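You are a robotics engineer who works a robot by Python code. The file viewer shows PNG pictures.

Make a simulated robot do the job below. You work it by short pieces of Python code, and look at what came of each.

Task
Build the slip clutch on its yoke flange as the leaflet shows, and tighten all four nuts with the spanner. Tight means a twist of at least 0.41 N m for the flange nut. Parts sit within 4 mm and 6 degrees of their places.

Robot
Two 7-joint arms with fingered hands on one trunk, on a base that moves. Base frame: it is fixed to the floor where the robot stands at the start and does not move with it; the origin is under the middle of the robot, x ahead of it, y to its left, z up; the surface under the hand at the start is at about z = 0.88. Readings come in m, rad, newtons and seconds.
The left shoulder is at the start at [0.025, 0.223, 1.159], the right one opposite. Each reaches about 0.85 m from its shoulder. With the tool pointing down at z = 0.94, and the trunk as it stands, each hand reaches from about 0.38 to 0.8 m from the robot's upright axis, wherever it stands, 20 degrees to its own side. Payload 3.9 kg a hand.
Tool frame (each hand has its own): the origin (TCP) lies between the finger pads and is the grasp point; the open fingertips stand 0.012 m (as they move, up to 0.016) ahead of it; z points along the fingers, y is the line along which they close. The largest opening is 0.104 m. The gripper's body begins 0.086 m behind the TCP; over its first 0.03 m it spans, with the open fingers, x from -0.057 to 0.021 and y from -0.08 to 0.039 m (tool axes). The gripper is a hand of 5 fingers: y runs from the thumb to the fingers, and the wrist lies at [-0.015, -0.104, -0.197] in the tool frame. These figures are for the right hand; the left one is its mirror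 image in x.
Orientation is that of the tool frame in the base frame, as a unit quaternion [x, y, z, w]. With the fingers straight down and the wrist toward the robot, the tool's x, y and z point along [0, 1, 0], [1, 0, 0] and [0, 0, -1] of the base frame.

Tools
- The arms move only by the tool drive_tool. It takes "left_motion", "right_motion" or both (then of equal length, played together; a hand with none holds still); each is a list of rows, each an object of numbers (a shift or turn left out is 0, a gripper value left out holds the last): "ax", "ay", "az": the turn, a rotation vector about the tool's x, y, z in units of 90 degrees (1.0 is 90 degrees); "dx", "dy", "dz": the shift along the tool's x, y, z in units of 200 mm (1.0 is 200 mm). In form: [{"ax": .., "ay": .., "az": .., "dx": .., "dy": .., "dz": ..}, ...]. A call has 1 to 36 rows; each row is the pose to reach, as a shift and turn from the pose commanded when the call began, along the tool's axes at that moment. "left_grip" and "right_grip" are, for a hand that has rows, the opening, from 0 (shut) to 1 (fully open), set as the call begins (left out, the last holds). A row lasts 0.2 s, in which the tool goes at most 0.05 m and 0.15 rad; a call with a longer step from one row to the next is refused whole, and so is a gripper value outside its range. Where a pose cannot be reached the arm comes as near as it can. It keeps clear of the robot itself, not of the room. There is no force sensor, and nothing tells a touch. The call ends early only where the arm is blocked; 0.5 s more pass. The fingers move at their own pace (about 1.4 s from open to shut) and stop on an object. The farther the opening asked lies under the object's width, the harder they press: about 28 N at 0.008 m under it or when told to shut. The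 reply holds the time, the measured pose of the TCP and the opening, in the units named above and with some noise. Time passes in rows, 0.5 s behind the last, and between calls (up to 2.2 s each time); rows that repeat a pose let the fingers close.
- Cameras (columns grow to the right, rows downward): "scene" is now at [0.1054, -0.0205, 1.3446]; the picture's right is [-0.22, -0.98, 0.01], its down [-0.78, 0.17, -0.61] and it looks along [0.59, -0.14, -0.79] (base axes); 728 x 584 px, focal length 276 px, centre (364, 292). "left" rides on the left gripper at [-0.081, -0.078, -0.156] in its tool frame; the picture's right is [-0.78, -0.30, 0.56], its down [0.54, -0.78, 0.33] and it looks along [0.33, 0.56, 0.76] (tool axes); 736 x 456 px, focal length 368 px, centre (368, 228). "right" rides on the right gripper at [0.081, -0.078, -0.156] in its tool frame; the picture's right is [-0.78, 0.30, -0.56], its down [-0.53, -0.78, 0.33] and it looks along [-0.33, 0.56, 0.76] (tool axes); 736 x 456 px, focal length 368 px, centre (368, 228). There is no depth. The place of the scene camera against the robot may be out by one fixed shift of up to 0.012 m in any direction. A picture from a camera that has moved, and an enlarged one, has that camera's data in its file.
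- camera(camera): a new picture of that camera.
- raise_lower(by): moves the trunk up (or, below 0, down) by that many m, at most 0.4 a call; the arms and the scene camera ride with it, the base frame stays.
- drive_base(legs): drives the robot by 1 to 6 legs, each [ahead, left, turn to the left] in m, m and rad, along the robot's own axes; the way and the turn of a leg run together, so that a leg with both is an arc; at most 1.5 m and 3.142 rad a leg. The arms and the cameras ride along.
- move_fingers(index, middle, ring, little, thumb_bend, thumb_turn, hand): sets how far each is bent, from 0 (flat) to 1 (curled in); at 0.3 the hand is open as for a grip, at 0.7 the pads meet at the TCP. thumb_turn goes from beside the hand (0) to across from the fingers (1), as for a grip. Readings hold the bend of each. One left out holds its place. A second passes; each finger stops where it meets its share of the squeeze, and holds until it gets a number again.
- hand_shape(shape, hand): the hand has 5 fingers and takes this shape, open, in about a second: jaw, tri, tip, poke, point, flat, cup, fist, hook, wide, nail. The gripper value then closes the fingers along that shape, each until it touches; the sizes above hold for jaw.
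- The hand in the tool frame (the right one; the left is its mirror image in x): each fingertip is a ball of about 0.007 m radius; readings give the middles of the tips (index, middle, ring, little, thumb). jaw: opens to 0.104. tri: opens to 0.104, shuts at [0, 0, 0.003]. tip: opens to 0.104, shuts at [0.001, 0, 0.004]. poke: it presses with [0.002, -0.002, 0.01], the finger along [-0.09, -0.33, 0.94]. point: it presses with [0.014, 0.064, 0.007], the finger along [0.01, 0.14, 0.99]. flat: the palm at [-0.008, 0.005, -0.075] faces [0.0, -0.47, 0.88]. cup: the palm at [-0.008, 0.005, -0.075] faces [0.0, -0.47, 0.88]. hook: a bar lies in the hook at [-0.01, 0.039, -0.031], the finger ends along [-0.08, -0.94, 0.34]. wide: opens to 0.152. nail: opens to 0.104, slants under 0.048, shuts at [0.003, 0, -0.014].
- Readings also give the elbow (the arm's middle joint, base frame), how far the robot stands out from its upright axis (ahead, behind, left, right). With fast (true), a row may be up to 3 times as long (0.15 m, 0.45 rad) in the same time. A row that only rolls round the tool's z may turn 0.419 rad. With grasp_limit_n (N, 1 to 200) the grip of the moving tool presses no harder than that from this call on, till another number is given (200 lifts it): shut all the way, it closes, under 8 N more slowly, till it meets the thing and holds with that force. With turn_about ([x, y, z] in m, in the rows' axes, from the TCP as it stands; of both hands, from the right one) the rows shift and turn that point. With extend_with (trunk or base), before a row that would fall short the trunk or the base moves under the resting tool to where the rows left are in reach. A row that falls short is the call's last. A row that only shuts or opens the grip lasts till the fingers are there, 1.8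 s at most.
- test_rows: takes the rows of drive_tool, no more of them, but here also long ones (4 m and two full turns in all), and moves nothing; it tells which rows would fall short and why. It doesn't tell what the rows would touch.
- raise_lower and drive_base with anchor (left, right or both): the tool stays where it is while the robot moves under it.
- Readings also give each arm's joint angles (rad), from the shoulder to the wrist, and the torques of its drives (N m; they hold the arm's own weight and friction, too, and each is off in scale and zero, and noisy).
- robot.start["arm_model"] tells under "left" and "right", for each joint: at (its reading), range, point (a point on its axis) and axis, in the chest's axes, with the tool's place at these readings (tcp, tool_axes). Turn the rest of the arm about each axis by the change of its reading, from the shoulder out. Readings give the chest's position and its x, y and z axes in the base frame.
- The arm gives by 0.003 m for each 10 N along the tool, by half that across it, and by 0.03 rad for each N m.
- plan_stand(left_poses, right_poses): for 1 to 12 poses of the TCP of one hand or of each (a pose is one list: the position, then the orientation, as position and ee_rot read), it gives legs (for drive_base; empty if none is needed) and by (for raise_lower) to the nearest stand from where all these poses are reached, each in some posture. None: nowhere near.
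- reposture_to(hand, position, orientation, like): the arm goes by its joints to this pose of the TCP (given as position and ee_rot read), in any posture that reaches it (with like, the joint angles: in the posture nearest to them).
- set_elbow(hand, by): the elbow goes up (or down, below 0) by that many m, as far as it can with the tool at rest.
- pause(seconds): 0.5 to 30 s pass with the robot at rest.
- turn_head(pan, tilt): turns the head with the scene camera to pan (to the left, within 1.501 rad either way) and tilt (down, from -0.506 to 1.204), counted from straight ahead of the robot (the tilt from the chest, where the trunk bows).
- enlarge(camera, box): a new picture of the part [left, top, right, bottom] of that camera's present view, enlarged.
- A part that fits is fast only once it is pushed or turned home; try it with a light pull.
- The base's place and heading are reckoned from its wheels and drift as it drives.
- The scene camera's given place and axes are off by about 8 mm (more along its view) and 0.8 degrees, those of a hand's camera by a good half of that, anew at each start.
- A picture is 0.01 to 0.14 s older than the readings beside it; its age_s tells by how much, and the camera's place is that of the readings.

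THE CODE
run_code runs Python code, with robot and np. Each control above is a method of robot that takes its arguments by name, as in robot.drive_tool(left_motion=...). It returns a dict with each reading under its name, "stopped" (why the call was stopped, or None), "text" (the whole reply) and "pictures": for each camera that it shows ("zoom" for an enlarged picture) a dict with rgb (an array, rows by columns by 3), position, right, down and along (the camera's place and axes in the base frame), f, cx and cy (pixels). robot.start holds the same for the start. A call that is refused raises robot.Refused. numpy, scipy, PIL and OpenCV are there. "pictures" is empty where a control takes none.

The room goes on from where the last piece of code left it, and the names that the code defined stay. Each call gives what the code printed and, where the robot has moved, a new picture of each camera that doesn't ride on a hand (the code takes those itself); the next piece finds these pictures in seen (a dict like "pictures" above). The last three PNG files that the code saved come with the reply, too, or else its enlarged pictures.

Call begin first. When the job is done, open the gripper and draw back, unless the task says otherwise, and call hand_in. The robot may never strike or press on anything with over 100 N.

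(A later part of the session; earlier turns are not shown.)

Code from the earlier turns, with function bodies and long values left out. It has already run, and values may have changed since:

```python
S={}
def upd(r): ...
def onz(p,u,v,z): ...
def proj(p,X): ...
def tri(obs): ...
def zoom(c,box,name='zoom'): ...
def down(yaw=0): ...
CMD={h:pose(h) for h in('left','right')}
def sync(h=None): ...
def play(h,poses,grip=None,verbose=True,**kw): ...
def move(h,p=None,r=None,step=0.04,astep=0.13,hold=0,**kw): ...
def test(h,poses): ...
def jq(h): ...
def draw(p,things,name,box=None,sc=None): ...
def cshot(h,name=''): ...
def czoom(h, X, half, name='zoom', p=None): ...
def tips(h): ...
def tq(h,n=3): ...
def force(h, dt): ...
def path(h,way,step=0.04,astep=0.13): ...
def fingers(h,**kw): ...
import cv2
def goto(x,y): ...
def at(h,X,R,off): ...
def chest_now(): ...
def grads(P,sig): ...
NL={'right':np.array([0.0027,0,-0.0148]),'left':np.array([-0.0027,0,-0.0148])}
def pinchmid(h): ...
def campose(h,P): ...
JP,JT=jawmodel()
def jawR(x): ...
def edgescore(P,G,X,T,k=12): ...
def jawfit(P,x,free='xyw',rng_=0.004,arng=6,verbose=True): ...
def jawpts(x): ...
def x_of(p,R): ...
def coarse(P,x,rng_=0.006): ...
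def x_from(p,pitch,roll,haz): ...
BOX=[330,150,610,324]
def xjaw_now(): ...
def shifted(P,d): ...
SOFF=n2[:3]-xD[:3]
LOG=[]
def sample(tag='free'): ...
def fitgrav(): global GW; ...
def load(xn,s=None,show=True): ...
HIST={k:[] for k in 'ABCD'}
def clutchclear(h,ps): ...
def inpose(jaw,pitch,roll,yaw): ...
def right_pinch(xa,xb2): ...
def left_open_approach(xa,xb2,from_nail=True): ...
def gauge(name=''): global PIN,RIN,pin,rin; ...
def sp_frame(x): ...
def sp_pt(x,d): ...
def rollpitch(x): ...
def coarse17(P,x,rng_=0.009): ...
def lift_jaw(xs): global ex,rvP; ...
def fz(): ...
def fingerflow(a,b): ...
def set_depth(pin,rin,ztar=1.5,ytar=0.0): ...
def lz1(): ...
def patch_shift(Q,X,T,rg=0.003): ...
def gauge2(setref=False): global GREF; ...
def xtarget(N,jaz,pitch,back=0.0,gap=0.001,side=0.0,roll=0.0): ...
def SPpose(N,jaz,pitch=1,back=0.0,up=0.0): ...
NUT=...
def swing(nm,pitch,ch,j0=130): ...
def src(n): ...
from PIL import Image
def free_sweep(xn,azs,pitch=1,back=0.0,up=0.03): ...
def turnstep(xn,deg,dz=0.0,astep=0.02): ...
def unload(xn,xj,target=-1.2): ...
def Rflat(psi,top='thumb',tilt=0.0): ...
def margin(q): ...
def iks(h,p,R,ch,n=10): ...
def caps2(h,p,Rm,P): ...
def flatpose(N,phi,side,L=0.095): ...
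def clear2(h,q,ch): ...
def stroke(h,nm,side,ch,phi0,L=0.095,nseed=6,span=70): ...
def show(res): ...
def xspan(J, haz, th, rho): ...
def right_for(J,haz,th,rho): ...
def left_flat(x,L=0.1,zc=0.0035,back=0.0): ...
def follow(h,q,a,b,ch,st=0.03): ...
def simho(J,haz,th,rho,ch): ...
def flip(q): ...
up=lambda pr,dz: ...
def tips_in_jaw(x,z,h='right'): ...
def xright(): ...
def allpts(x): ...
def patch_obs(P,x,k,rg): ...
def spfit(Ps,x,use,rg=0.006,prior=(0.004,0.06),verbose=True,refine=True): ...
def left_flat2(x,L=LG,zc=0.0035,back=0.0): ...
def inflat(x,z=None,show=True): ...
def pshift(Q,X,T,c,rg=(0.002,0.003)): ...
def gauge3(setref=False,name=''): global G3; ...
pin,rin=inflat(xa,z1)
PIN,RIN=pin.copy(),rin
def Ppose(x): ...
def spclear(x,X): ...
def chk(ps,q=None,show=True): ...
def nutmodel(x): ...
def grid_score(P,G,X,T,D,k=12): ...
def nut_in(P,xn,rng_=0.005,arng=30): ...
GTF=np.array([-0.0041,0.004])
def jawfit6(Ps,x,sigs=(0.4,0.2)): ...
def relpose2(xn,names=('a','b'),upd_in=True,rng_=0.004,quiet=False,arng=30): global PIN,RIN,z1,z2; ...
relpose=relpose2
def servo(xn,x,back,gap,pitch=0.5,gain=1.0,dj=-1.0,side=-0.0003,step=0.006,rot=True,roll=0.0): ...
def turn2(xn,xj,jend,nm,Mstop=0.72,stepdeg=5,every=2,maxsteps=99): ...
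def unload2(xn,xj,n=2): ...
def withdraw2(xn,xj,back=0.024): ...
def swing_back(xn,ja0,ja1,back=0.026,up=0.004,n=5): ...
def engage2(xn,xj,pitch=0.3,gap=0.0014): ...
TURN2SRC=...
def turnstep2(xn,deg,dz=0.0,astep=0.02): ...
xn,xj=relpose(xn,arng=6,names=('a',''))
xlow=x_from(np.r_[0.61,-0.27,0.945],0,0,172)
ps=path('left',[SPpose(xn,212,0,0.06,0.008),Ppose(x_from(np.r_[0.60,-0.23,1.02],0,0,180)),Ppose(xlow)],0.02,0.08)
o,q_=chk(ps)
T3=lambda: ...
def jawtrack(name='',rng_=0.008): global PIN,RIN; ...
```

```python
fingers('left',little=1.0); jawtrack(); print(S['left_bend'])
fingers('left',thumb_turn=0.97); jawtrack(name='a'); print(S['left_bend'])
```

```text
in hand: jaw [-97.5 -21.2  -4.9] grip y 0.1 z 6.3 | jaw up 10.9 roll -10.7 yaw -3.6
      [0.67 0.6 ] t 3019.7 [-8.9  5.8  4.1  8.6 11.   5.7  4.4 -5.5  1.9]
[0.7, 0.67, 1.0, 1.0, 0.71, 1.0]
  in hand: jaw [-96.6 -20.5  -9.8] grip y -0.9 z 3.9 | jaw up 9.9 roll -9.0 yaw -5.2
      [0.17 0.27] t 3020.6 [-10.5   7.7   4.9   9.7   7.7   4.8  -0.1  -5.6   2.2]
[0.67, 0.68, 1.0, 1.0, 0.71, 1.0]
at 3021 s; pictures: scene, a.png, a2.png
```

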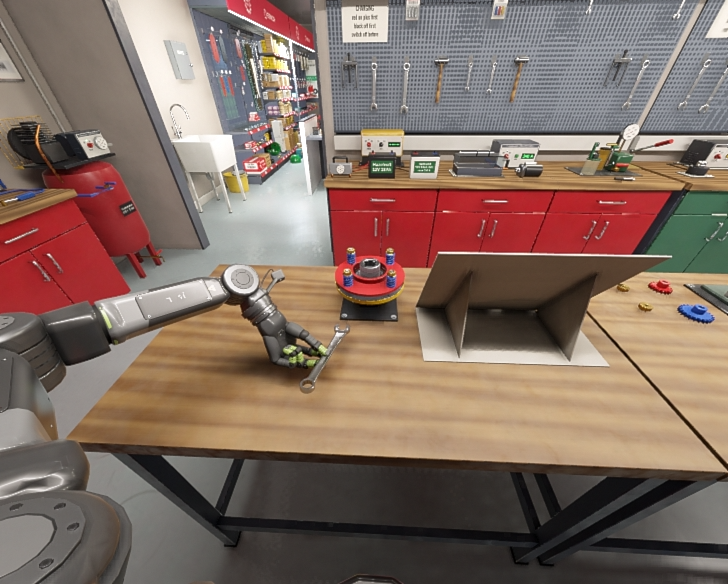

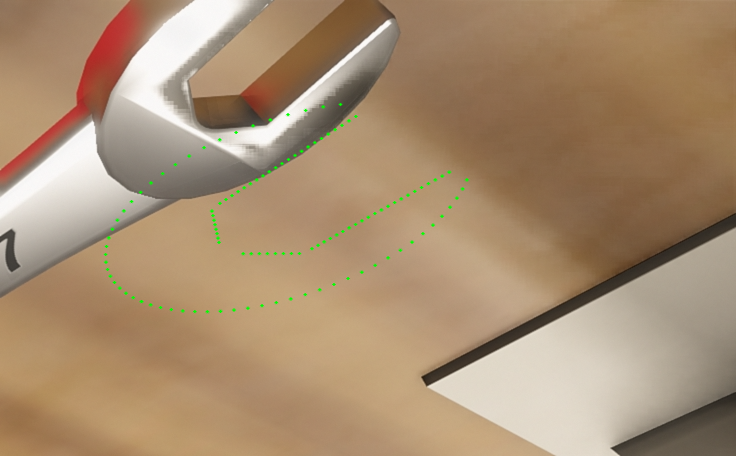

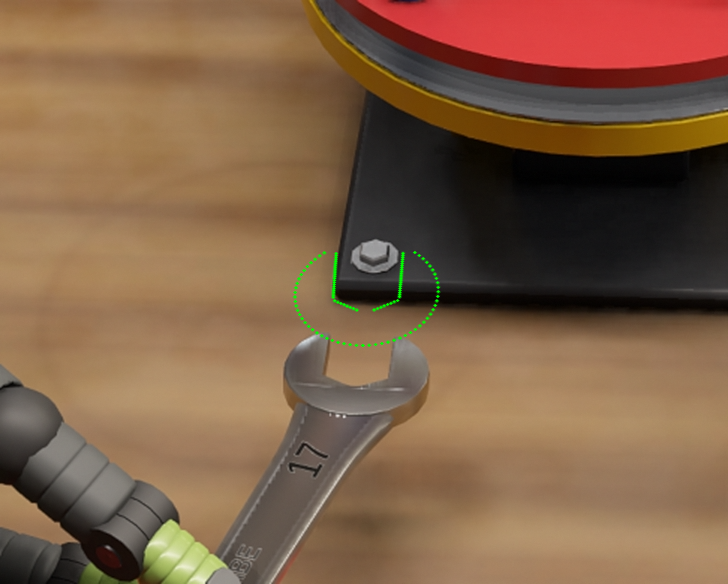

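```python
PIN,RIN=np.array([-0.100,0.001,0.0]),rin
jawtrack(); jawtrack()
for k in range(3): upd(robot.pause(seconds=4)); jawtrack(name='a' if k==2 else '')
```

```text
in hand: jaw [-103.2    1.    -0.7] grip y 0.2 z 5.7 | jaw up -1.8 roll -9.5 yaw -0.8
      [0.67 0.47] t 3020.6 [-10.5   7.7   4.9   9.7   7.7   4.8  -0.1  -5.6   2.2]
  in hand: jaw [-103.3    1.5    0.3] grip y 0.2 z 5.9 | jaw up -2.1 roll -10.1 yaw -0.3
      [0.66 0.51] t 3020.6 [-10.5   7.7   4.9   9.7   7.7   4.8  -0.1  -5.6   2.2]
  in hand: jaw [-103.7    3.2    0.6] grip y 0.2 z 5.7 | jaw up -3.0 roll -10.1 yaw -0.0
      [0.67 0.51] t 3024.6 [-10.5   7.7   4.9   9.7   7.7   4.8  -0.1  -5.6   2.2]
  in hand: jaw [-103.6    3.     0.3] grip y -0.1 z 6.1 | jaw up -3.1 roll -9.7 yaw -0.4
      [0.66 0.51] t 3028.6 [-10.5   7.7   4.9   9.7   7.7   4.8  -0.1  -5.6   2.2]
  in hand: jaw [-103.6    3.1    0.3] grip y 0.1 z 5.4 | jaw up -3.0 roll -9.7 yaw -0.0
      [0.66 0.5 ] t 3032.6 [-10.5   7.7   4.9   9.7   7.7   4.8  -0.1  -5.6   2.2]
at 3033 s; pictures: scene, a.png, a2.png
```

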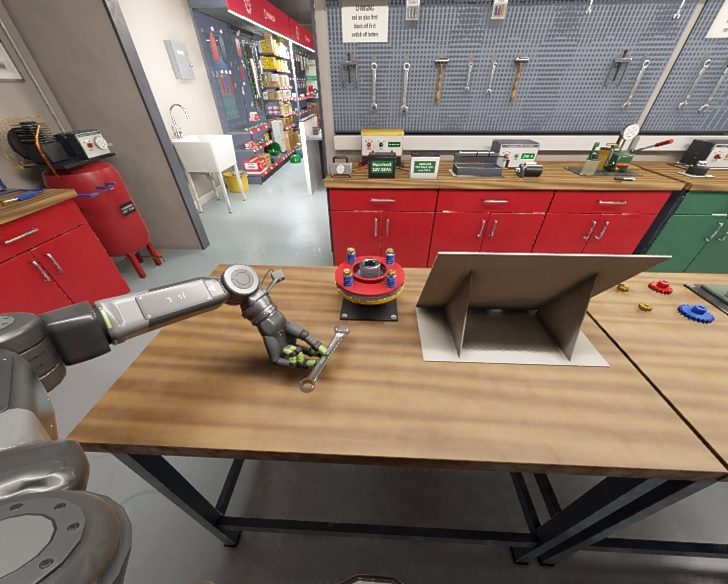

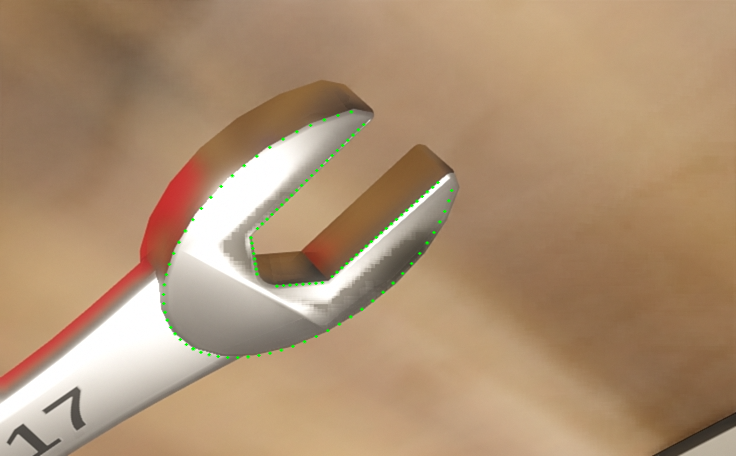

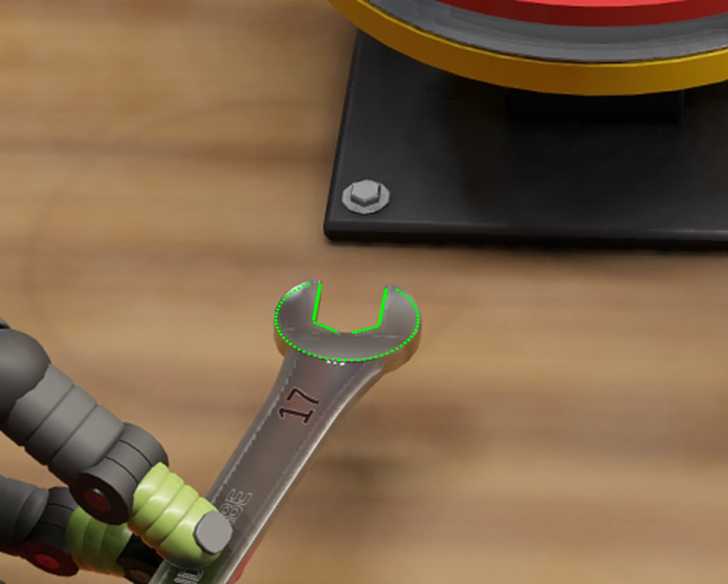

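```python
G3['last']=[G3['s'][0]+[1.0,1.0],G3['s'][1]+[1.0,0]]; gauge3(name='c'); gauge3()
GTF[:]=[-0.0032,0.0055]
xn=NUT['D'].copy()
ps=path('left',[Ppose(x_from(np.r_[0.60,-0.25,1.04],0,0,182)),SPpose(xn,205,0,0.035,0.018),SPpose(xn,205,0,0.012,0.016)],0.018,0.07); o,q_=chk(ps); assert o[:,2].min()>0.015
play('left',ps); n0=len(LOG); sample()
free_sweep(xn,[218,232,225,218,211,204,216,228],pitch=0,up=0.016,back=0.012); fitgrav(); print([round(float(load(xn,s,show=False)[0]),2) for s in LOG[n0:]])
p,R=SPpose(xn,231,0,0.025,0.007); move('left',p,R,step=0.007,verbose=False); sample(); xn,xj=relpose(xn)
```

```text
SLIP letters along 3.01 out -1.61 | 17 along 2.01 out -2.58 | at grip out -1.32 | sc 0.57 0.33 tips y [ 7.7  7.7 -5.6] t 3032.6
  SLIP letters along 3.01 out -1.61 | 17 along 2.00 out -3.43 | at grip out -1.07 | sc 0.58 0.34 tips y [ 7.7  7.7 -5.6] t 3032.6
err 0.0 margin 0.58 clutch 0.071 leaflet 0.179 table 0.040 spanner-leaflet 0.160
left at [ 0.6235 -0.2541  1.0408] err mm [0.5 0.8 0.4] deg [ 0.1  0.4 -0.2] w 0.0022 t 3035.5
86 samples; leave-one-out rms [0.393 0.411 0.163 0.218 0.064 0.077 0.036] friction [ 0.131 -0.121  0.009 -0.061 -0.033  0.007 -0.017]
[-0.13, 0.06, 0.08, -0.07, -0.01, 0.03, 0.02, 0.06, 0.06]
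corner 52.0 (+0.3; 0.68 0.68; d [0.7 0.6 0.5]) | jaw az 231.3 mis -0.7 along -25.4 side -1.5 gap 4.5 pitch -1.5 roll 0.1 sc [0.62 0.54]
  in hand: jaw [-104.4    7.1    1.7] grip y 0.9 z 6.6 | jaw up -4.8 roll -9.6 yaw 0.0
at 3046 s; pictures: scene, c.png, a.png, b.png
```

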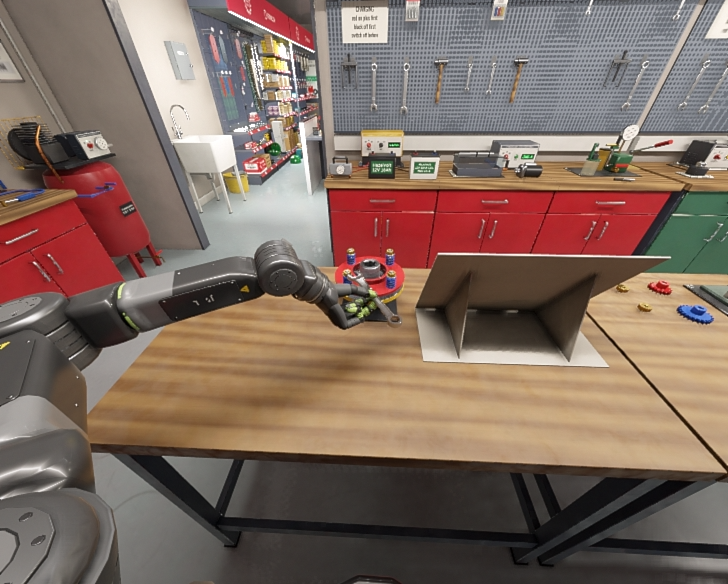

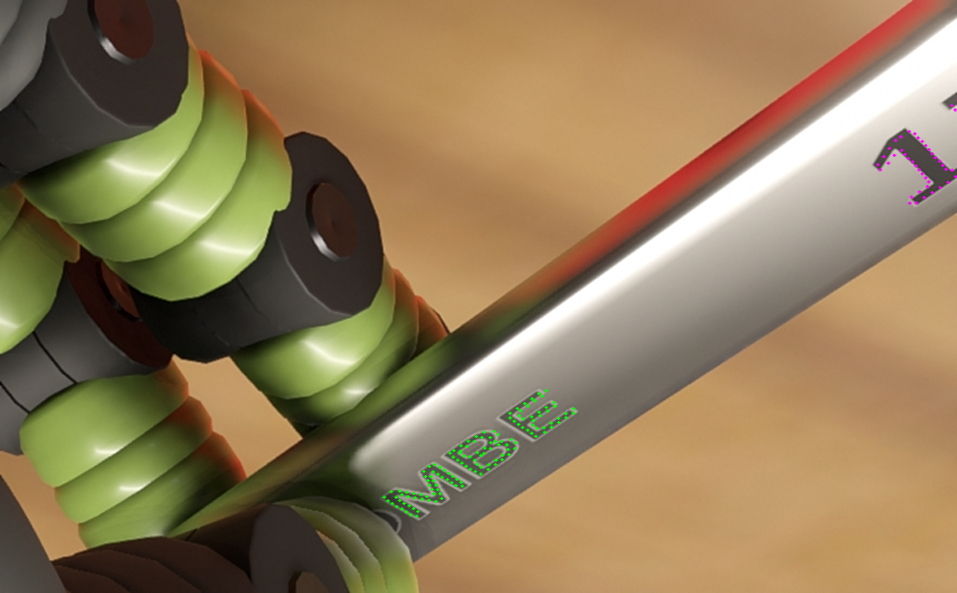

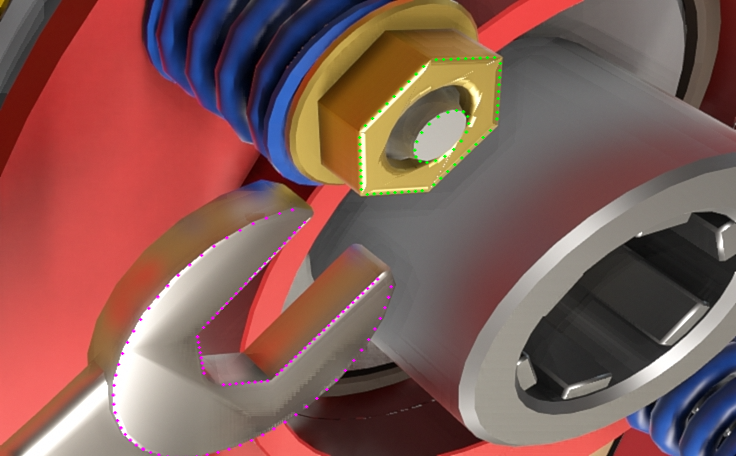

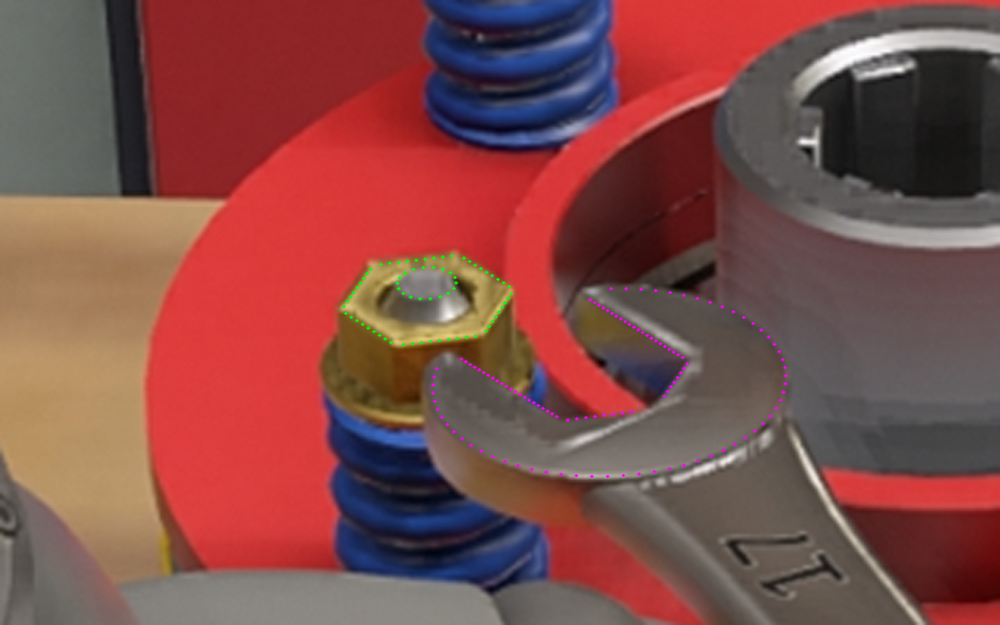

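```python
xn,xj,ok=engage2(xn,xj); print(ok); print(T3()); assert ok
TURN2SRC=TURN2SRC.replace("stop=np.mean(Ms[-2:])>Mstop or M>0.95","stop=np.mean(Ms[-2:])>Mstop or M>0.85"); exec(TURN2SRC)
xn[3]=np.radians(52.0); HIST['D']=[]; G3['last']=[G3['s'][0]+[3.0,-2.0],G3['s'][1]+[2.0,-4]]
xn,xj,Ms=turn2(xn,xj,205,'D',stepdeg=2.5,every=3,maxsteps=9); print(Ms,T3())
```

```text
corner 51.7 (+0.1; 0.65 0.69; d [ 0.2 -0.8 -0.8]) | jaw az 230.3 mis -1.4 along -19.7 side -0.5 gap 0.8 pitch -0.9 roll -1.0 sc [0.63 0.57]
  in hand: jaw [-104.4    8.     2.9] grip y 0.8 z 6.6 | jaw up -5.2 roll -10.6 yaw 0.7
corner 51.8 (+1.2; 0.68 0.69; d [ 1.6 -0.2 -0.5]) | jaw az 231.0 mis -0.8 along -12.9 side -0.8 gap 1.0 pitch -0.4 roll -0.2 sc [0.63 0.6 ]
  in hand: jaw [-104.3    7.1    1.2] grip y 0.5 z 6.5 | jaw up -4.9 roll -9.6 yaw -0.2
   LOAD 0.00 +-0.10 N m  (radial 0.1 N, fz 0.0, grip moment 0.04)
corner 51.6 (-0.2; 0.69 0.69; d [ 0.5 -0.5 -0.6]) | jaw az 230.3 mis -1.2 along -5.8 side -0.5 gap 1.1 pitch -1.5 roll -0.5 sc [0.6  0.61]
  in hand: jaw [-104.4    8.6    3.2] grip y 0.9 z 6.9 | jaw up -5.5 roll -10.1 yaw 0.7
   LOAD 0.08 +-0.09 N m  (radial 0.0 N, fz -0.1, grip moment 0.03)
corner 51.6 (-0.0; 0.72 0.69; d [ 0.9 -0.5 -0.7]) | jaw az 230.7 mis -0.9 along 0.2 side -0.2 gap 0.2 pitch -1.5 roll -0.9 sc [0.57 0.61]
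  in hand: jaw [-104.5    9.1    3.1] grip y 0.8 z 7.6 | jaw up -5.9 roll -10.4 yaw 0.3
   LOAD 0.08 +-0.09 N m  (radial 0.1 N, fz -0.3, grip moment 0.04)
True
[-10.5   9.7   4.7   9.7   7.7   4.8  -2.2  -6.5   2.2]
corner 47.6 (+0.1; 0.74 0.70; d [ 1.2 -1.1 -1.2]) | jaw az 224.5 mis -3.0 along 1.2 side 0.1 gap 0.6 pitch -1.3 roll -1.6 sc [0.62 0.57]
  in hand: jaw [-105.     8.9    0.7] grip y 0.5 z 7.3 | jaw up -5.8 roll -10.9 yaw -0.9
  SLIP letters along 5.08 out -3.57 | 17 along 4.15 out -7.20 | at grip out -2.48 | sc 0.19 0.22 tips y [ 9.7  7.7 -5.9] t 3056.0
--- turned 114 deg, load [0.16, 0.51, 0.44] radial -0.9
corner 40.1 (-0.8; 0.72 0.69; d [ 0.4 -1.  -1. ]) | jaw az 217.3 mis -2.8 along 1.2 side -0.1 gap 0.4 pitch -1.1 roll -1.0 sc [0.66 0.58]
  in hand: jaw [-104.9    8.5   -1.2] grip y 0.6 z 6.6 | jaw up -5.6 roll -10.4 yaw -1.5
  SLIP letters along 4.97 out -2.96 | 17 along 4.22 out -8.73 | at grip out -1.23 | sc 0.64 0.32 tips y [ 9.7  7.7 -5.9] t 3058.8
--- turned 122 deg, load [0.45, 0.52, 0.55] radial -0.2
corner 40.4 (-1.3; 0.71 0.68; d [-0.2 -0.9 -0.9]) | jaw az 208.6 mis -11.8 along 1.0 side -0.2 gap -2.0 pitch -2.3 roll -4.0 sc [0.26 0.37]
  in hand: jaw [-104.4   10.1    1.8] grip y -0.2 z 6.8 | jaw up -6.8 roll -13.7 yaw 0.1
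  SLIP letters along 3.49 out -8.11 | 17 along 2.25 out -10.32 | at grip out -7.45 | sc 0.17 0.11 tips y [ 6.7 -1.1  2.6] t 3061.8
--- turned 122 deg, load [0.8, -0.05, 0.02] radial -0.5
STOP
[0.16, 0.51, 0.44, 0.45, 0.52, 0.55, 0.8, -0.05, 0.02] [-11.8   6.7   4.6  10.2  -1.1  -0.5  -5.2   2.6  -1.1]
at 3062 s; pictures: scene, a.png, b.png
```

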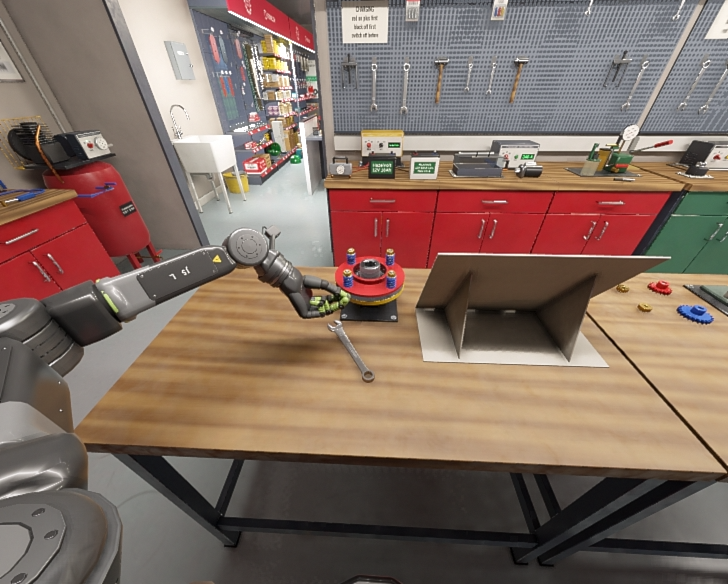

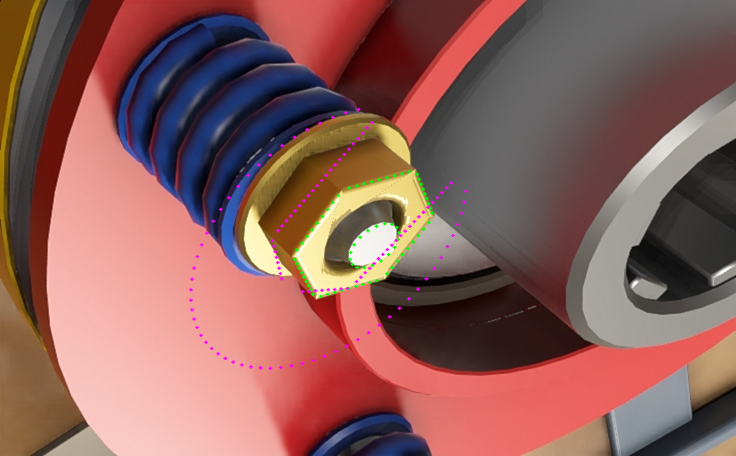

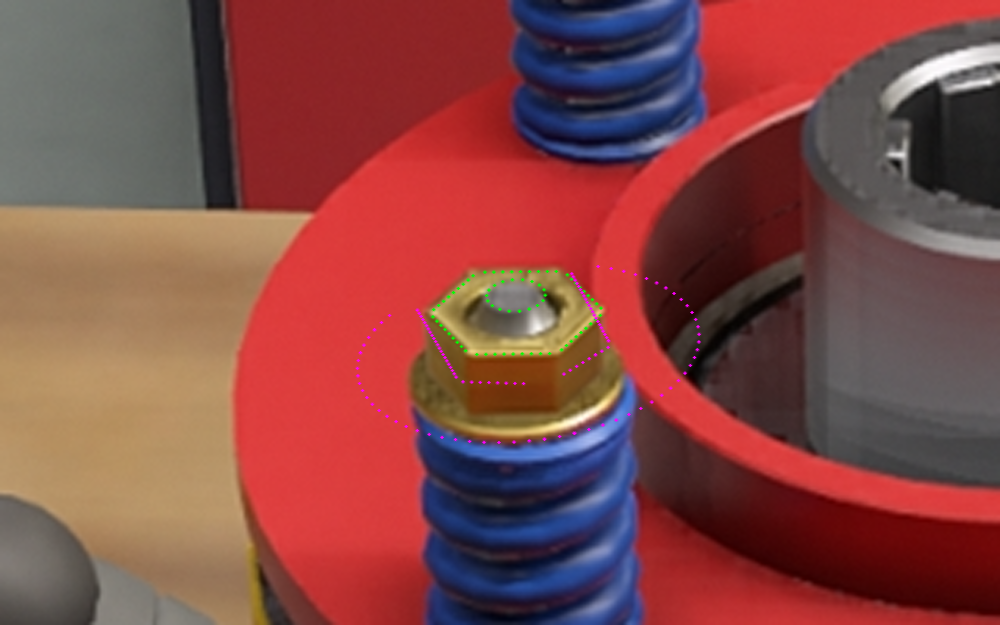

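```python
xn[3]=np.radians(40.2); NUT['D']=xn.copy()
p,R=CMD['left']; move('left',p+[0.03,-0.08,0.04],step=0.03)
P=cshot('scene',''); c=onz(P,351,350,0.885); print(c); z=czoom('scene',c,50,'a'); z2=czoom('scene',np.array([0.448,-0.2275,1.0]),45,'b')
```

```text
left at [ 0.6401 -0.336   1.0679] err mm [-0.7  0.3  1.3] deg [-0.2  0.2 -0. ] w 0.0 t 3063.1
[ 0.6311 -0.2318  0.885 ]
at 3063 s; pictures: scene, a.png, b.png
```

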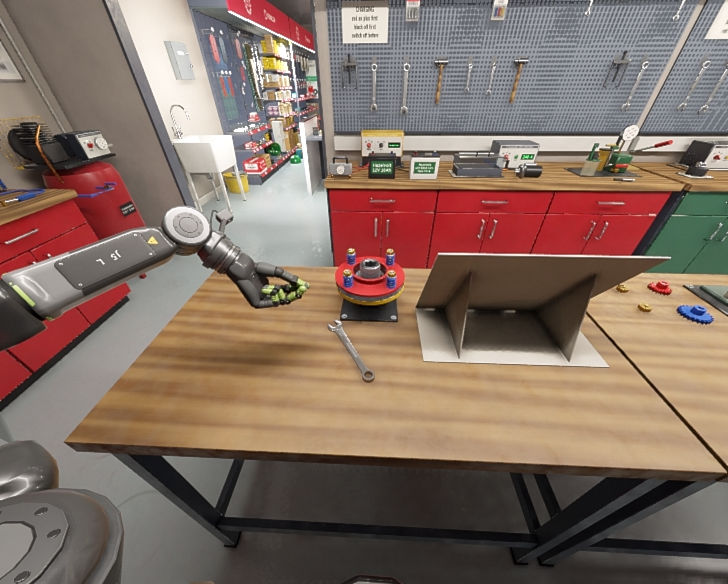

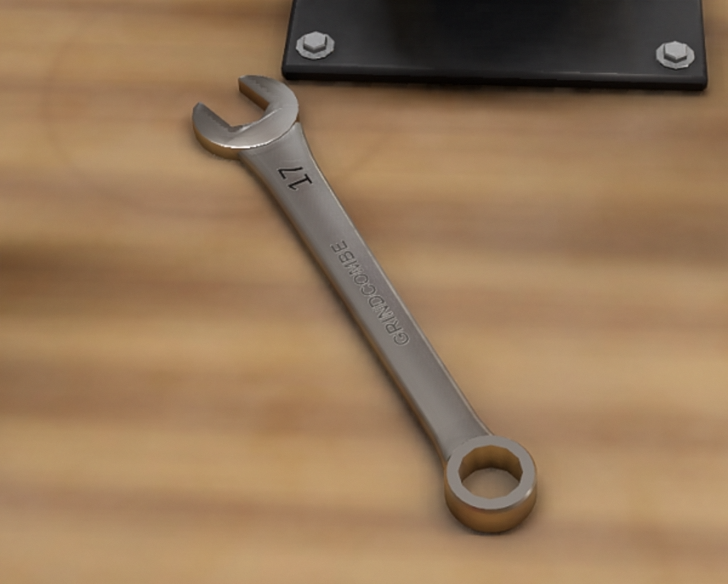

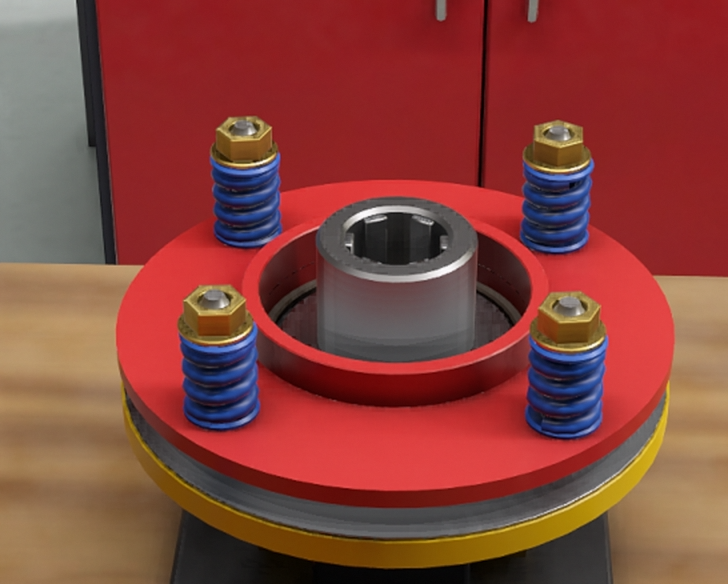

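```python
J0=onz(z,236,103,0.8865)-0.7*SOFF*[1,1,0]; Rg=onz(z,491,472,0.890)-0.7*SOFF*[1,1,0]; print(J0,Rg,np.linalg.norm(J0-Rg))
hz=np.degrees(np.arctan2(*(J0-Rg)[[1,0]]))%360; xs=x_from(np.r_[J0[:2],0.8865],0,0,hz-1.3); zz=shifted(z,-0.7*SOFF*[1,1,0]); xs=jawfit(zz,xs,'xyw',rng_=0.003); hz=np.degrees(xs[3])%360-15.4; print(hz)
G1=sp_pt(xs,0.11); Rl=down(hz-90); print(G1)
p,R=CMD['left']; tgt=np.array([0.575,-0.46])
seq=[(np.array([0.70,-0.33,1.06]),down(150)),(np.r_[G1[:2],0.97],Rl),(np.r_[G1[:2],0.875],Rl),(np.array([0.66,-0.35,0.875]),down(145)),(np.r_[tgt,0.875],down(172))]
print(test('left',seq)); ps=path('left',seq[:2],0.04,0.12); o,q_=chk(ps); ps2=[(a,b) for a,b in seq[2:]]; print(clutchclear('left',path('left',seq,0.04,0.12)))
```

```text
[ 0.5566 -0.3058  0.8865] [ 0.7037 -0.1848  0.89  ] 0.19053664115441055
jaw [ 0.5575 -0.3048  0.8865] az -126.6 tilt [0. 0.] score 0.607
217.95894466947047
[ 0.6425 -0.2347  0.8832]
left hand would fall short: row 2, 3 (row 2: joint 7 at its end (1 is at the shoulder); short by 0.033 m and 0.087 rad; another posture of the arm reaches the last pose; with extend_with the robot looks for a place from which the rows are in reach)
left fingertips at the last pose, as now bent (base frame): [[0.568, -0.447, 0.872], [0.573, -0.469, 0.876], [0.574, -0.484, 0.941], [0.578, -0.496, 0.943], [0.571, -0.453, 0.877]]
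err 30.8 margin 0.00 clutch 0.039 leaflet 0.136 table 0.076 spanner-leaflet 0.158
[0.121 0.122 0.123 0.124 0.125 0.126 0.127 0.125 0.123 0.122 0.12  0.12
 0.12  0.121 0.123 0.126 0.129 0.133 0.138 0.143 0.149 0.116 0.087 0.059
 0.031 0.026 0.028 0.04  0.054 0.075 0.096 0.093 0.096 0.108 0.127]
at 3063 s; pictures: scene
```

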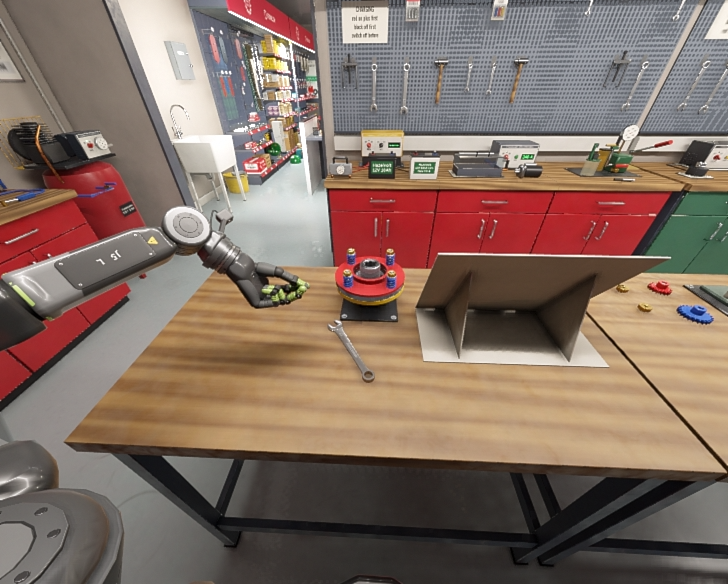

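```python
ps=path('left',[(np.array([0.72,-0.40,1.08]),down(175))],0.04,0.13); o,q_=chk(ps); play('left',ps,grip=0.28)
def do_flip():
    q=jq('left'); qf=flip(q); ch=chest_now(); cl=np.array([clear2('left',q+(qf-q)*t,ch)[:3] for t in np.linspace(0,1,9)]).min(0); print(q.round(2),qf.round(2),cl.round(2)); assert cl.min()>0.1
    p,R=CMD['left']; r=upd(robot.reposture_to(hand='left',position=p.tolist(),orientation=R.as_quat().tolist(),like=qf.tolist())); print(r['stopped'],jq('left').round(2)); sync('left')
do_flip(); upd(robot.hand_shape(shape='nail',hand='left'))
print(test('left',seq[1:]))
```

```text
err 0.0 margin 0.29 clutch 0.125 leaflet 0.263 table 0.147 spanner-leaflet 0.207
left at [ 0.721  -0.3997  1.0794] err mm [ 1.   0.3 -0.6] deg [-0.1  0.2  0.1] w 0.0299 t 3067.1
[ 1.22  1.71 -0.87  2.22 -1.77  1.3  -2.39] [ 1.22  1.71 -0.87  2.22  1.37 -1.3   0.75] [0.2  0.19 0.19]
None [ 1.14  1.72 -0.8   2.22  1.38 -1.29  0.75]
every row is in reach
left fingertips at the last pose, as now bent (base frame): [[0.517, -0.45, 0.872], [0.577, -0.469, 0.919], [0.578, -0.485, 0.931], [0.578, -0.496, 0.937], [0.633, -0.468, 0.873]]
at 3075 s; pictures: scene
```

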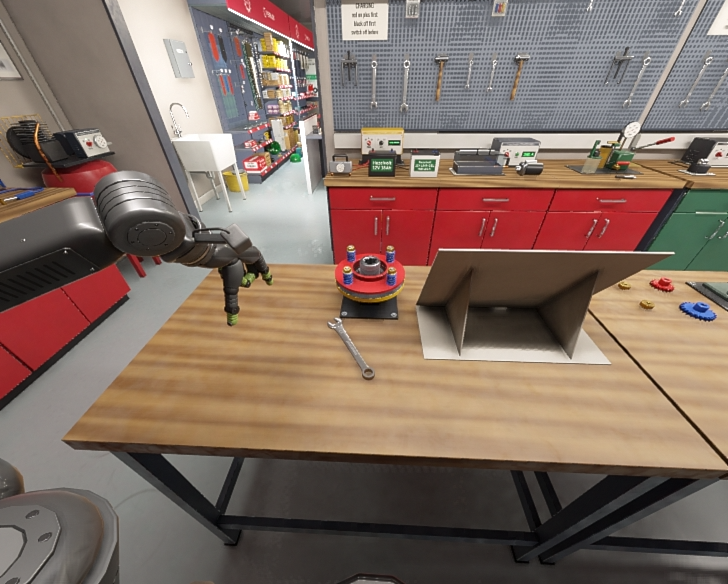

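```python
G1=sp_pt(xs,0.105)
def nailpose(G,R,zt): return at('left',np.r_[G[:2],zt],R,NL['left']),R
ps=path('left',[(np.array([0.68,-0.29,1.0]),Rl),nailpose(G1,Rl,0.94),nailpose(G1,Rl,0.905)],0.025,0.12); print(clutchclear('left',ps).min()); play('left',ps,grip=0.28)
P=cshot('left',''); draw(P,[np.array([sp_pt(xs,d)+[0,0,0.002] for d in np.arange(0.1,0.2,0.01)]),tips('left')[[0,4]]],'a',sc=1.4);
```

```text
0.02
left at [ 0.6366 -0.2388  0.891 ] err mm [0.2 0.6 0.8] deg [-0.1  0.1  0.1] w 0.0296 t 3078.5
at 3079 s; pictures: scene, a.png
```

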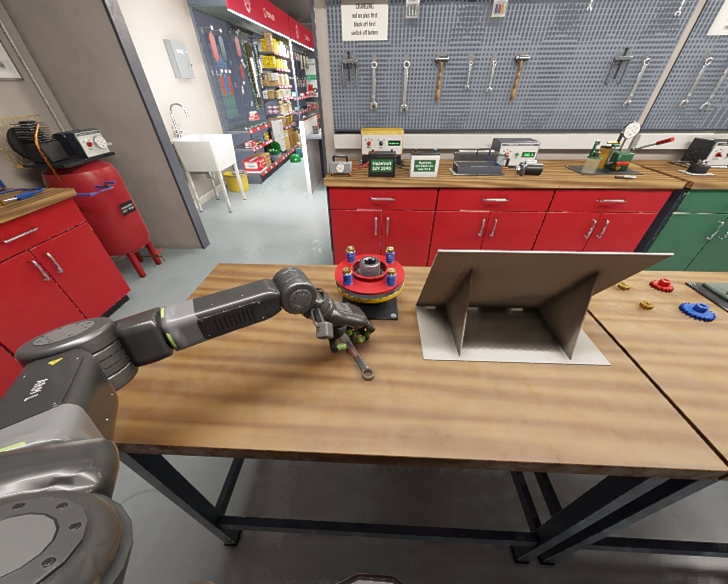

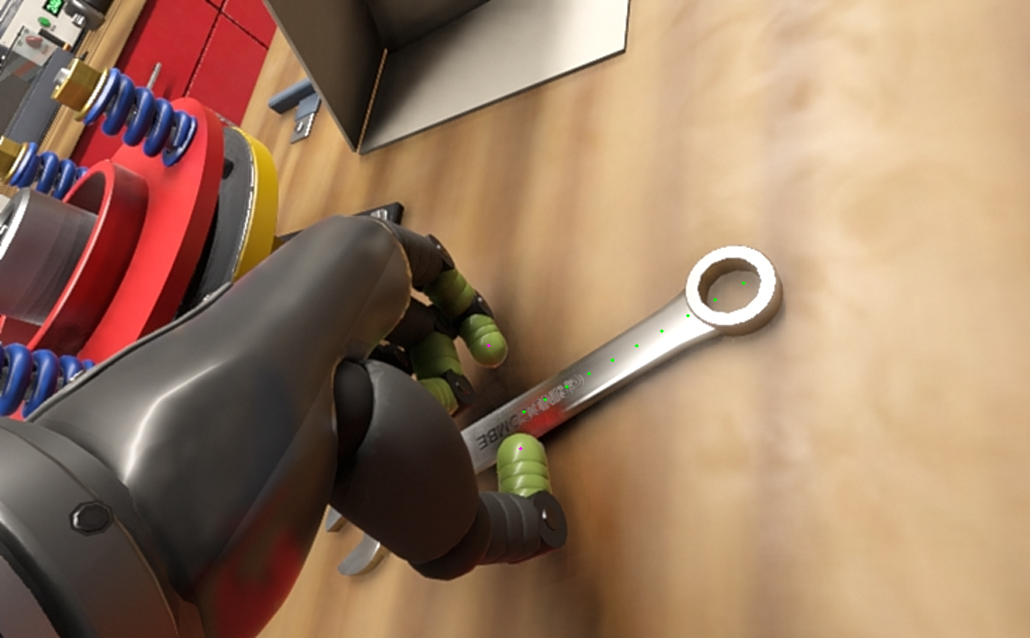

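```python
def nail_down_pinch(G,R):
    t0=tq('left'); move('left',*nailpose(G,R,0.8885),step=0.005,verbose=False)
    for k in range(5):
        f=force('left',t0); print(pinchmid('left').round(4),np.round(f,1))
        if f[2]>2.0: break
        move('left',CMD['left'][0]+[0,0,-0.0012],verbose=False)
    play('left',[CMD['left']],grip=0.0,grasp_limit_n=6,verbose=False); print('width',S['left_width'])
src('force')
nail_down_pinch(G1,Rl); assert S['left_width']>0.009
p,R=CMD['left']; move('left',p+[0,0,0.0038],step=0.004,verbose=False); p,R=CMD['left']
ps=path('left',[(np.array([0.675,-0.31,p[2]]),down(135)),(np.array([0.65,-0.39,p[2]]),down(155)),(np.r_[tgt,p[2]],down(174))],0.011,0.045); print(len(ps),clutchclear('left',ps).min())
play('left',ps[:12]); print(S['left_width']); cshot('left','a');
```

```text
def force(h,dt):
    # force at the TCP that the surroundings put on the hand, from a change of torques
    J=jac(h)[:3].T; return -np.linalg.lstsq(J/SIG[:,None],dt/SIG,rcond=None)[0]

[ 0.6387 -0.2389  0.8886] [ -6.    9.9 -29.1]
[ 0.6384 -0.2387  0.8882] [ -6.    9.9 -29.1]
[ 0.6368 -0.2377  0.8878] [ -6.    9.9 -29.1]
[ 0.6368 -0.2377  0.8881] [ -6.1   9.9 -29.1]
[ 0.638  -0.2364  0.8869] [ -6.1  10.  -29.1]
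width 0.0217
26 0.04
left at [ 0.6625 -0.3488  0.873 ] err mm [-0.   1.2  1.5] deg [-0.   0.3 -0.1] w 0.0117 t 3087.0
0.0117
at 3087 s; pictures: scene, a.png
```

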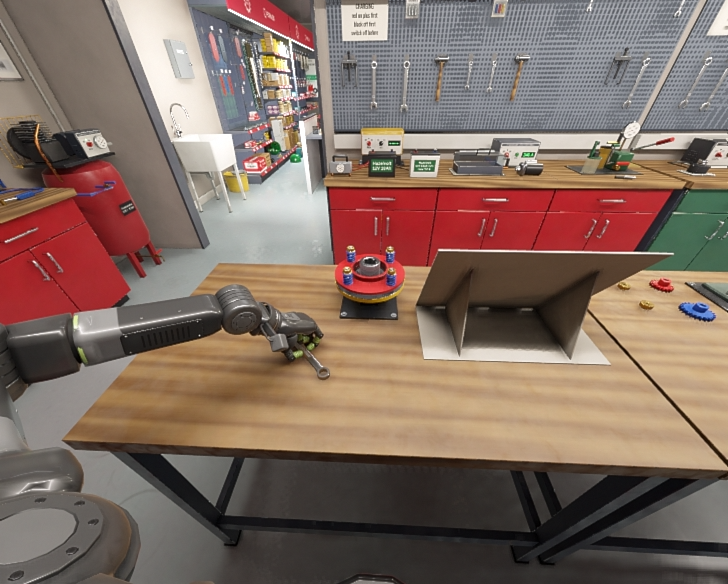

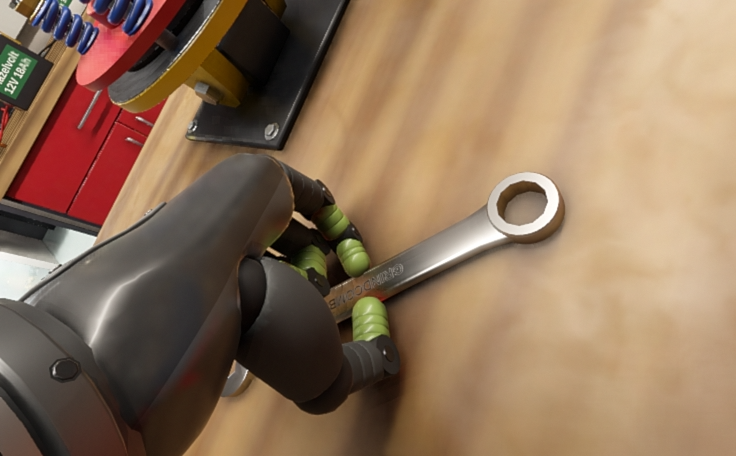

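```python
def nail_down_pinch(G,R):
    t0=tq('left'); move('left',*nailpose(G,R,0.8885),step=0.005,verbose=False)
    for k in range(5):
        f=force('left',tq('left')-t0); print(pinchmid('left').round(4),np.round(f,1))
        if f[2]>2.0: break
        move('left',CMD['left'][0]+[0,0,-0.0012],verbose=False)
    play('left',[CMD['left']]*2,grip=0.0,grasp_limit_n=6,verbose=False); print('width',S['left_width'])
play('left',[(p_+[0,0,0.0018],R_) for p_,R_ in ps[12:]]); print(S['left_width'])
play('left',[CMD['left']],grip=0.28,verbose=False); move('left',CMD['left'][0]+[0,0,0.04],step=0.015,verbose=False); cshot('left','a')
move('left',np.array([0.80,-0.45,1.12]),down(175)); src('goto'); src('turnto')
```

```text
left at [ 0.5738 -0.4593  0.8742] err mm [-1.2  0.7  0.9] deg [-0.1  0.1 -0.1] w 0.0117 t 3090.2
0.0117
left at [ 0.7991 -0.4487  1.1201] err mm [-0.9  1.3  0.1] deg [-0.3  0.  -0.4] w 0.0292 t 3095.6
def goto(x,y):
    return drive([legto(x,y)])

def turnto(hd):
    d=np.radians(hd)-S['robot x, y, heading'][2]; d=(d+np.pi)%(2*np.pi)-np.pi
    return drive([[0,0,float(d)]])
at 3096 s; pictures: scene, a.png
```

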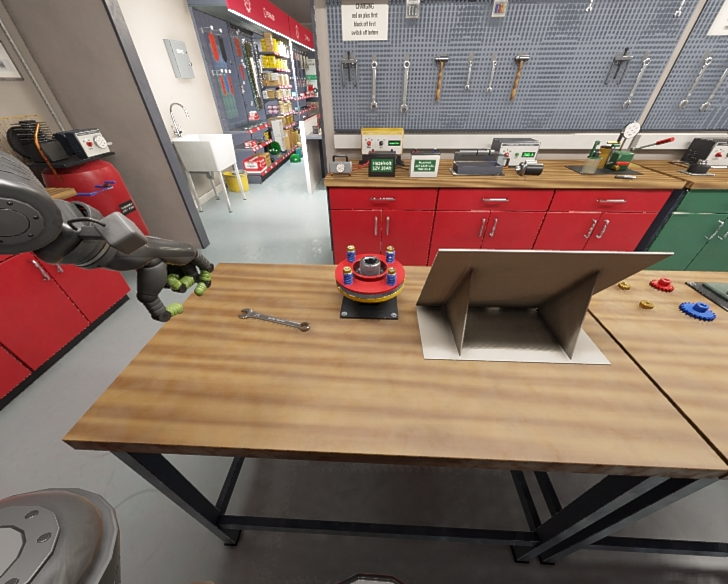

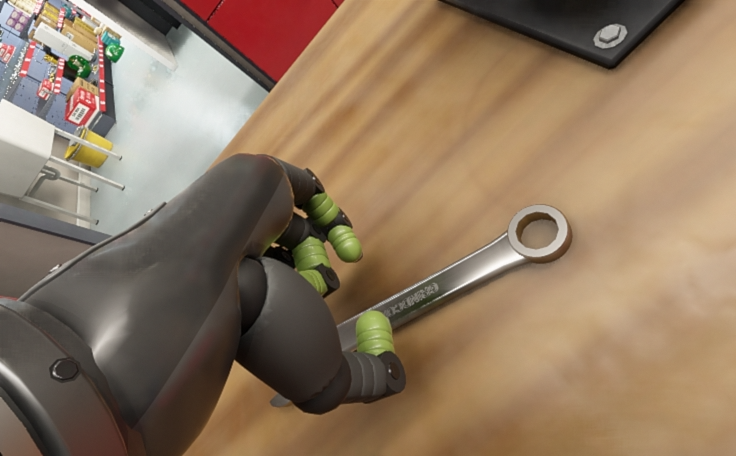

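```python
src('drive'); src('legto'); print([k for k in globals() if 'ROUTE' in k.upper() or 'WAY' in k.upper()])
SPL=dict(mid=tgt.copy(),haz=263)
move('left',np.array([0.80,-0.40,1.22]),down(170),verbose=False)
pics=[]
for pan in (0.9,1.5):
    upd(robot.turn_head(pan=pan,tilt=0.65)); P=cshot('scene',''); pics.append(P)
    g=np.array([[x,y,0] for x in np.arange(-0.5,2.01,0.25) for y in np.arange(-2.5,-0.49,0.25)]); fr=(g-np.array(P['position']))@np.array(P['along'])>0.2
    im=draw(P,[g[fr]],'',sc=1.4)
    for X in g[fr]:
        if abs(X[0]*2-round(X[0]*2))<1e-6 and abs(X[1]*2-round(X[1]*2))<1e-6:
            uv=proj(P,X)*1.4; cv2.putText(im,f'{X[0]:.1f},{X[1]:.1f}',(int(uv[0]),int(uv[1])),0,0.42,(255,255,0),1,cv2.LINE_AA)
    Image.fromarray(im).save(f'p{int(pan*10)}.png')
print(S['stands out'])
```

```text
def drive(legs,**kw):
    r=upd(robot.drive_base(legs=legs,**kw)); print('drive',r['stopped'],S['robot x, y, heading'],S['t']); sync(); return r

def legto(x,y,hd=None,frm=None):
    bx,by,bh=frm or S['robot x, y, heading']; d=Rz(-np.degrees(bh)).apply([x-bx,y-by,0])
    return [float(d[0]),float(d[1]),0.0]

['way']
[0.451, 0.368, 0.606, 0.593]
at 3100 s; pictures: scene, p9.png, p15.png
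```

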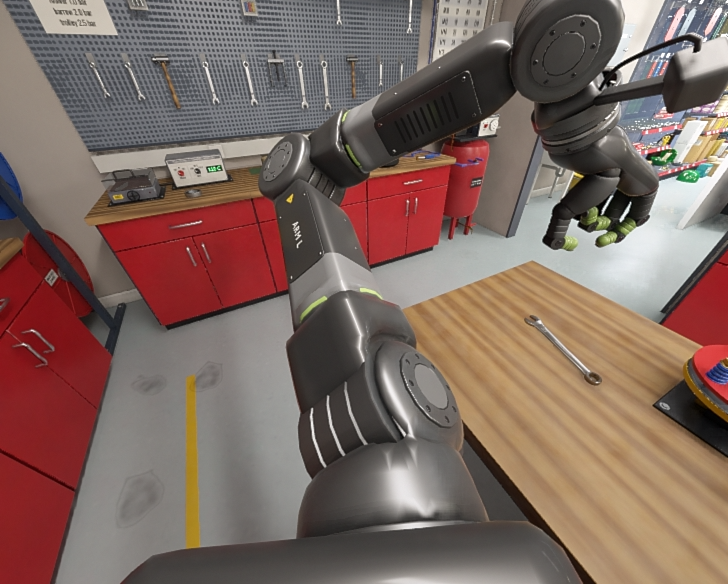

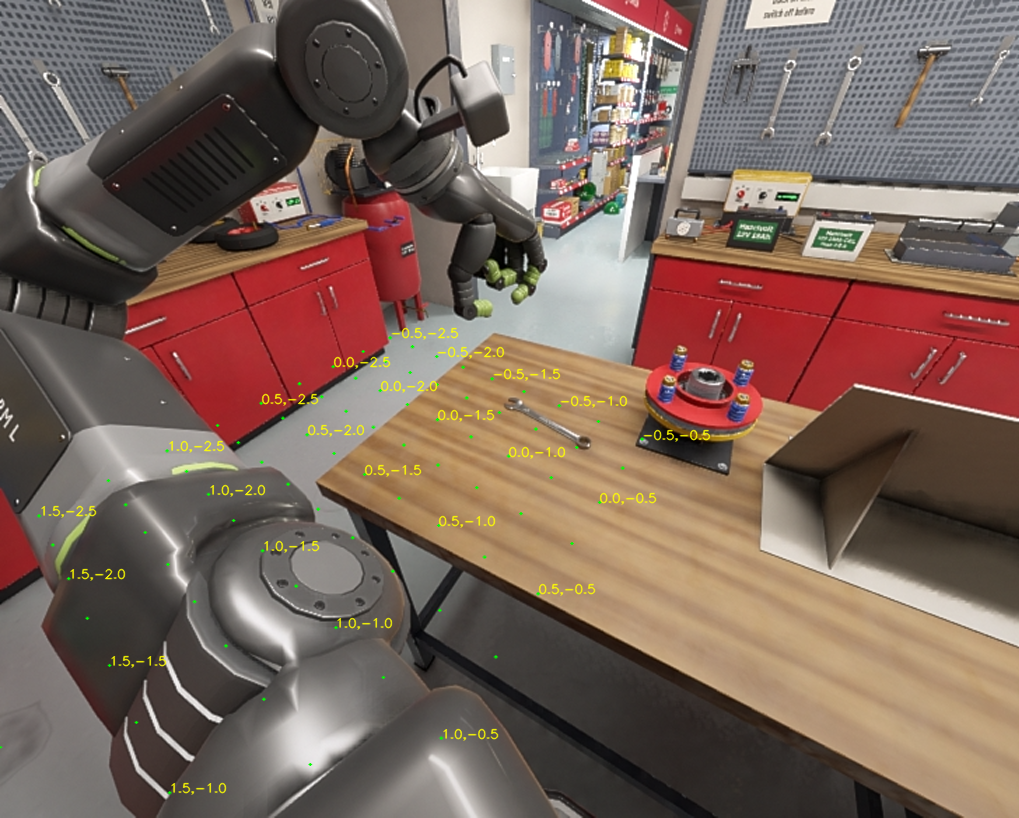

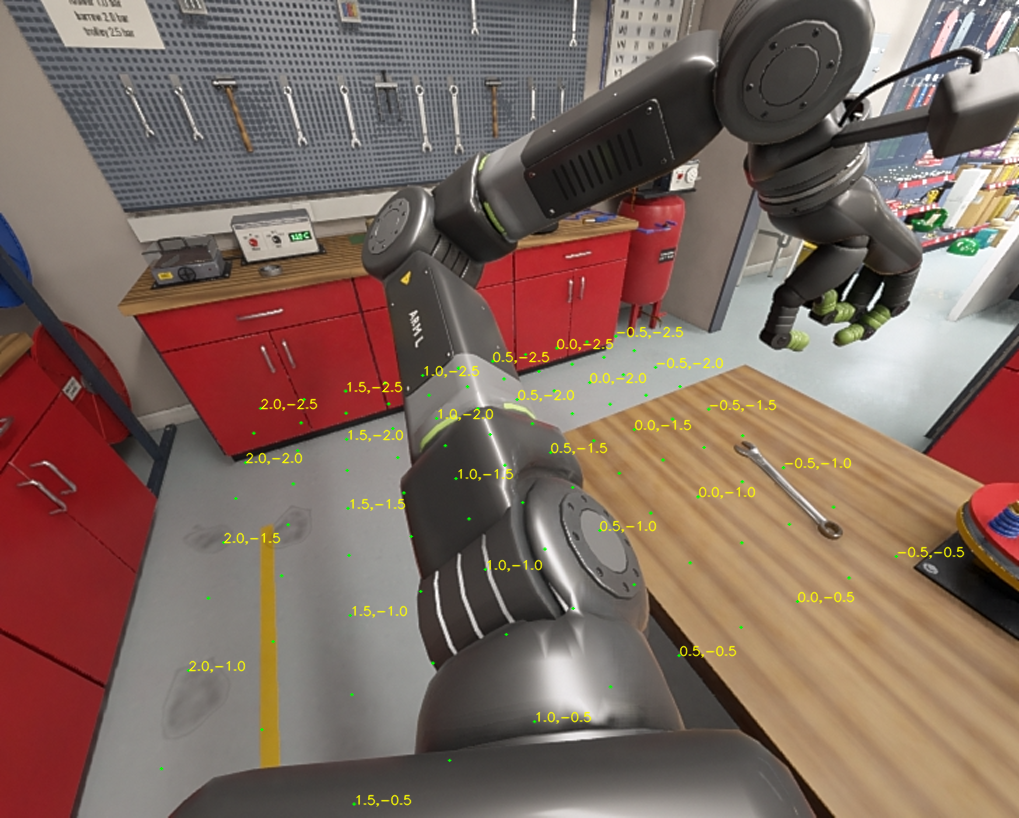

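```python
print(S['left_elbow'],S['right_elbow']); print(onz(pics[1],925/1.4,440/1.4,0.0))
goto(1.36,-0.12); goto(1.42,-1.18); upd(robot.turn_head(pan=0.3,tilt=0.7))
def floorpic(name,xr=(-1.5,2.01),yr=(-2.5,0.51)):
    P=cshot('scene',''); g=np.array([[x,y,0] for x in np.arange(*xr,0.5) for y in np.arange(*yr,0.5)]); fr=(g-np.array(P['position']))@np.array(P['along'])>0.2
    im=draw(P,[g[fr]],'',sc=1.3)
    for X in g[fr]:
        uv=proj(P,X)*1.3; cv2.putText(im,f'{X[0]:.1f},{X[1]:.1f}',(int(uv[0]),int(uv[1])),0,0.42,(255,255,0),1,cv2.LINE_AA)
    Image.fromarray(im).save(name+'.png'); return P
P=floorpic('a')
```

```text
[1.0941, -0.6157, 1.2819] [1.1887, 0.4436, 1.2582]
[-1.3248 -0.8928  0.    ]
drive None [1.3614, -0.1192, 2.875] 3101.7
drive None [1.4268, -1.1908, 2.877] 3107.5
at 3109 s; pictures: scene, a.png
```

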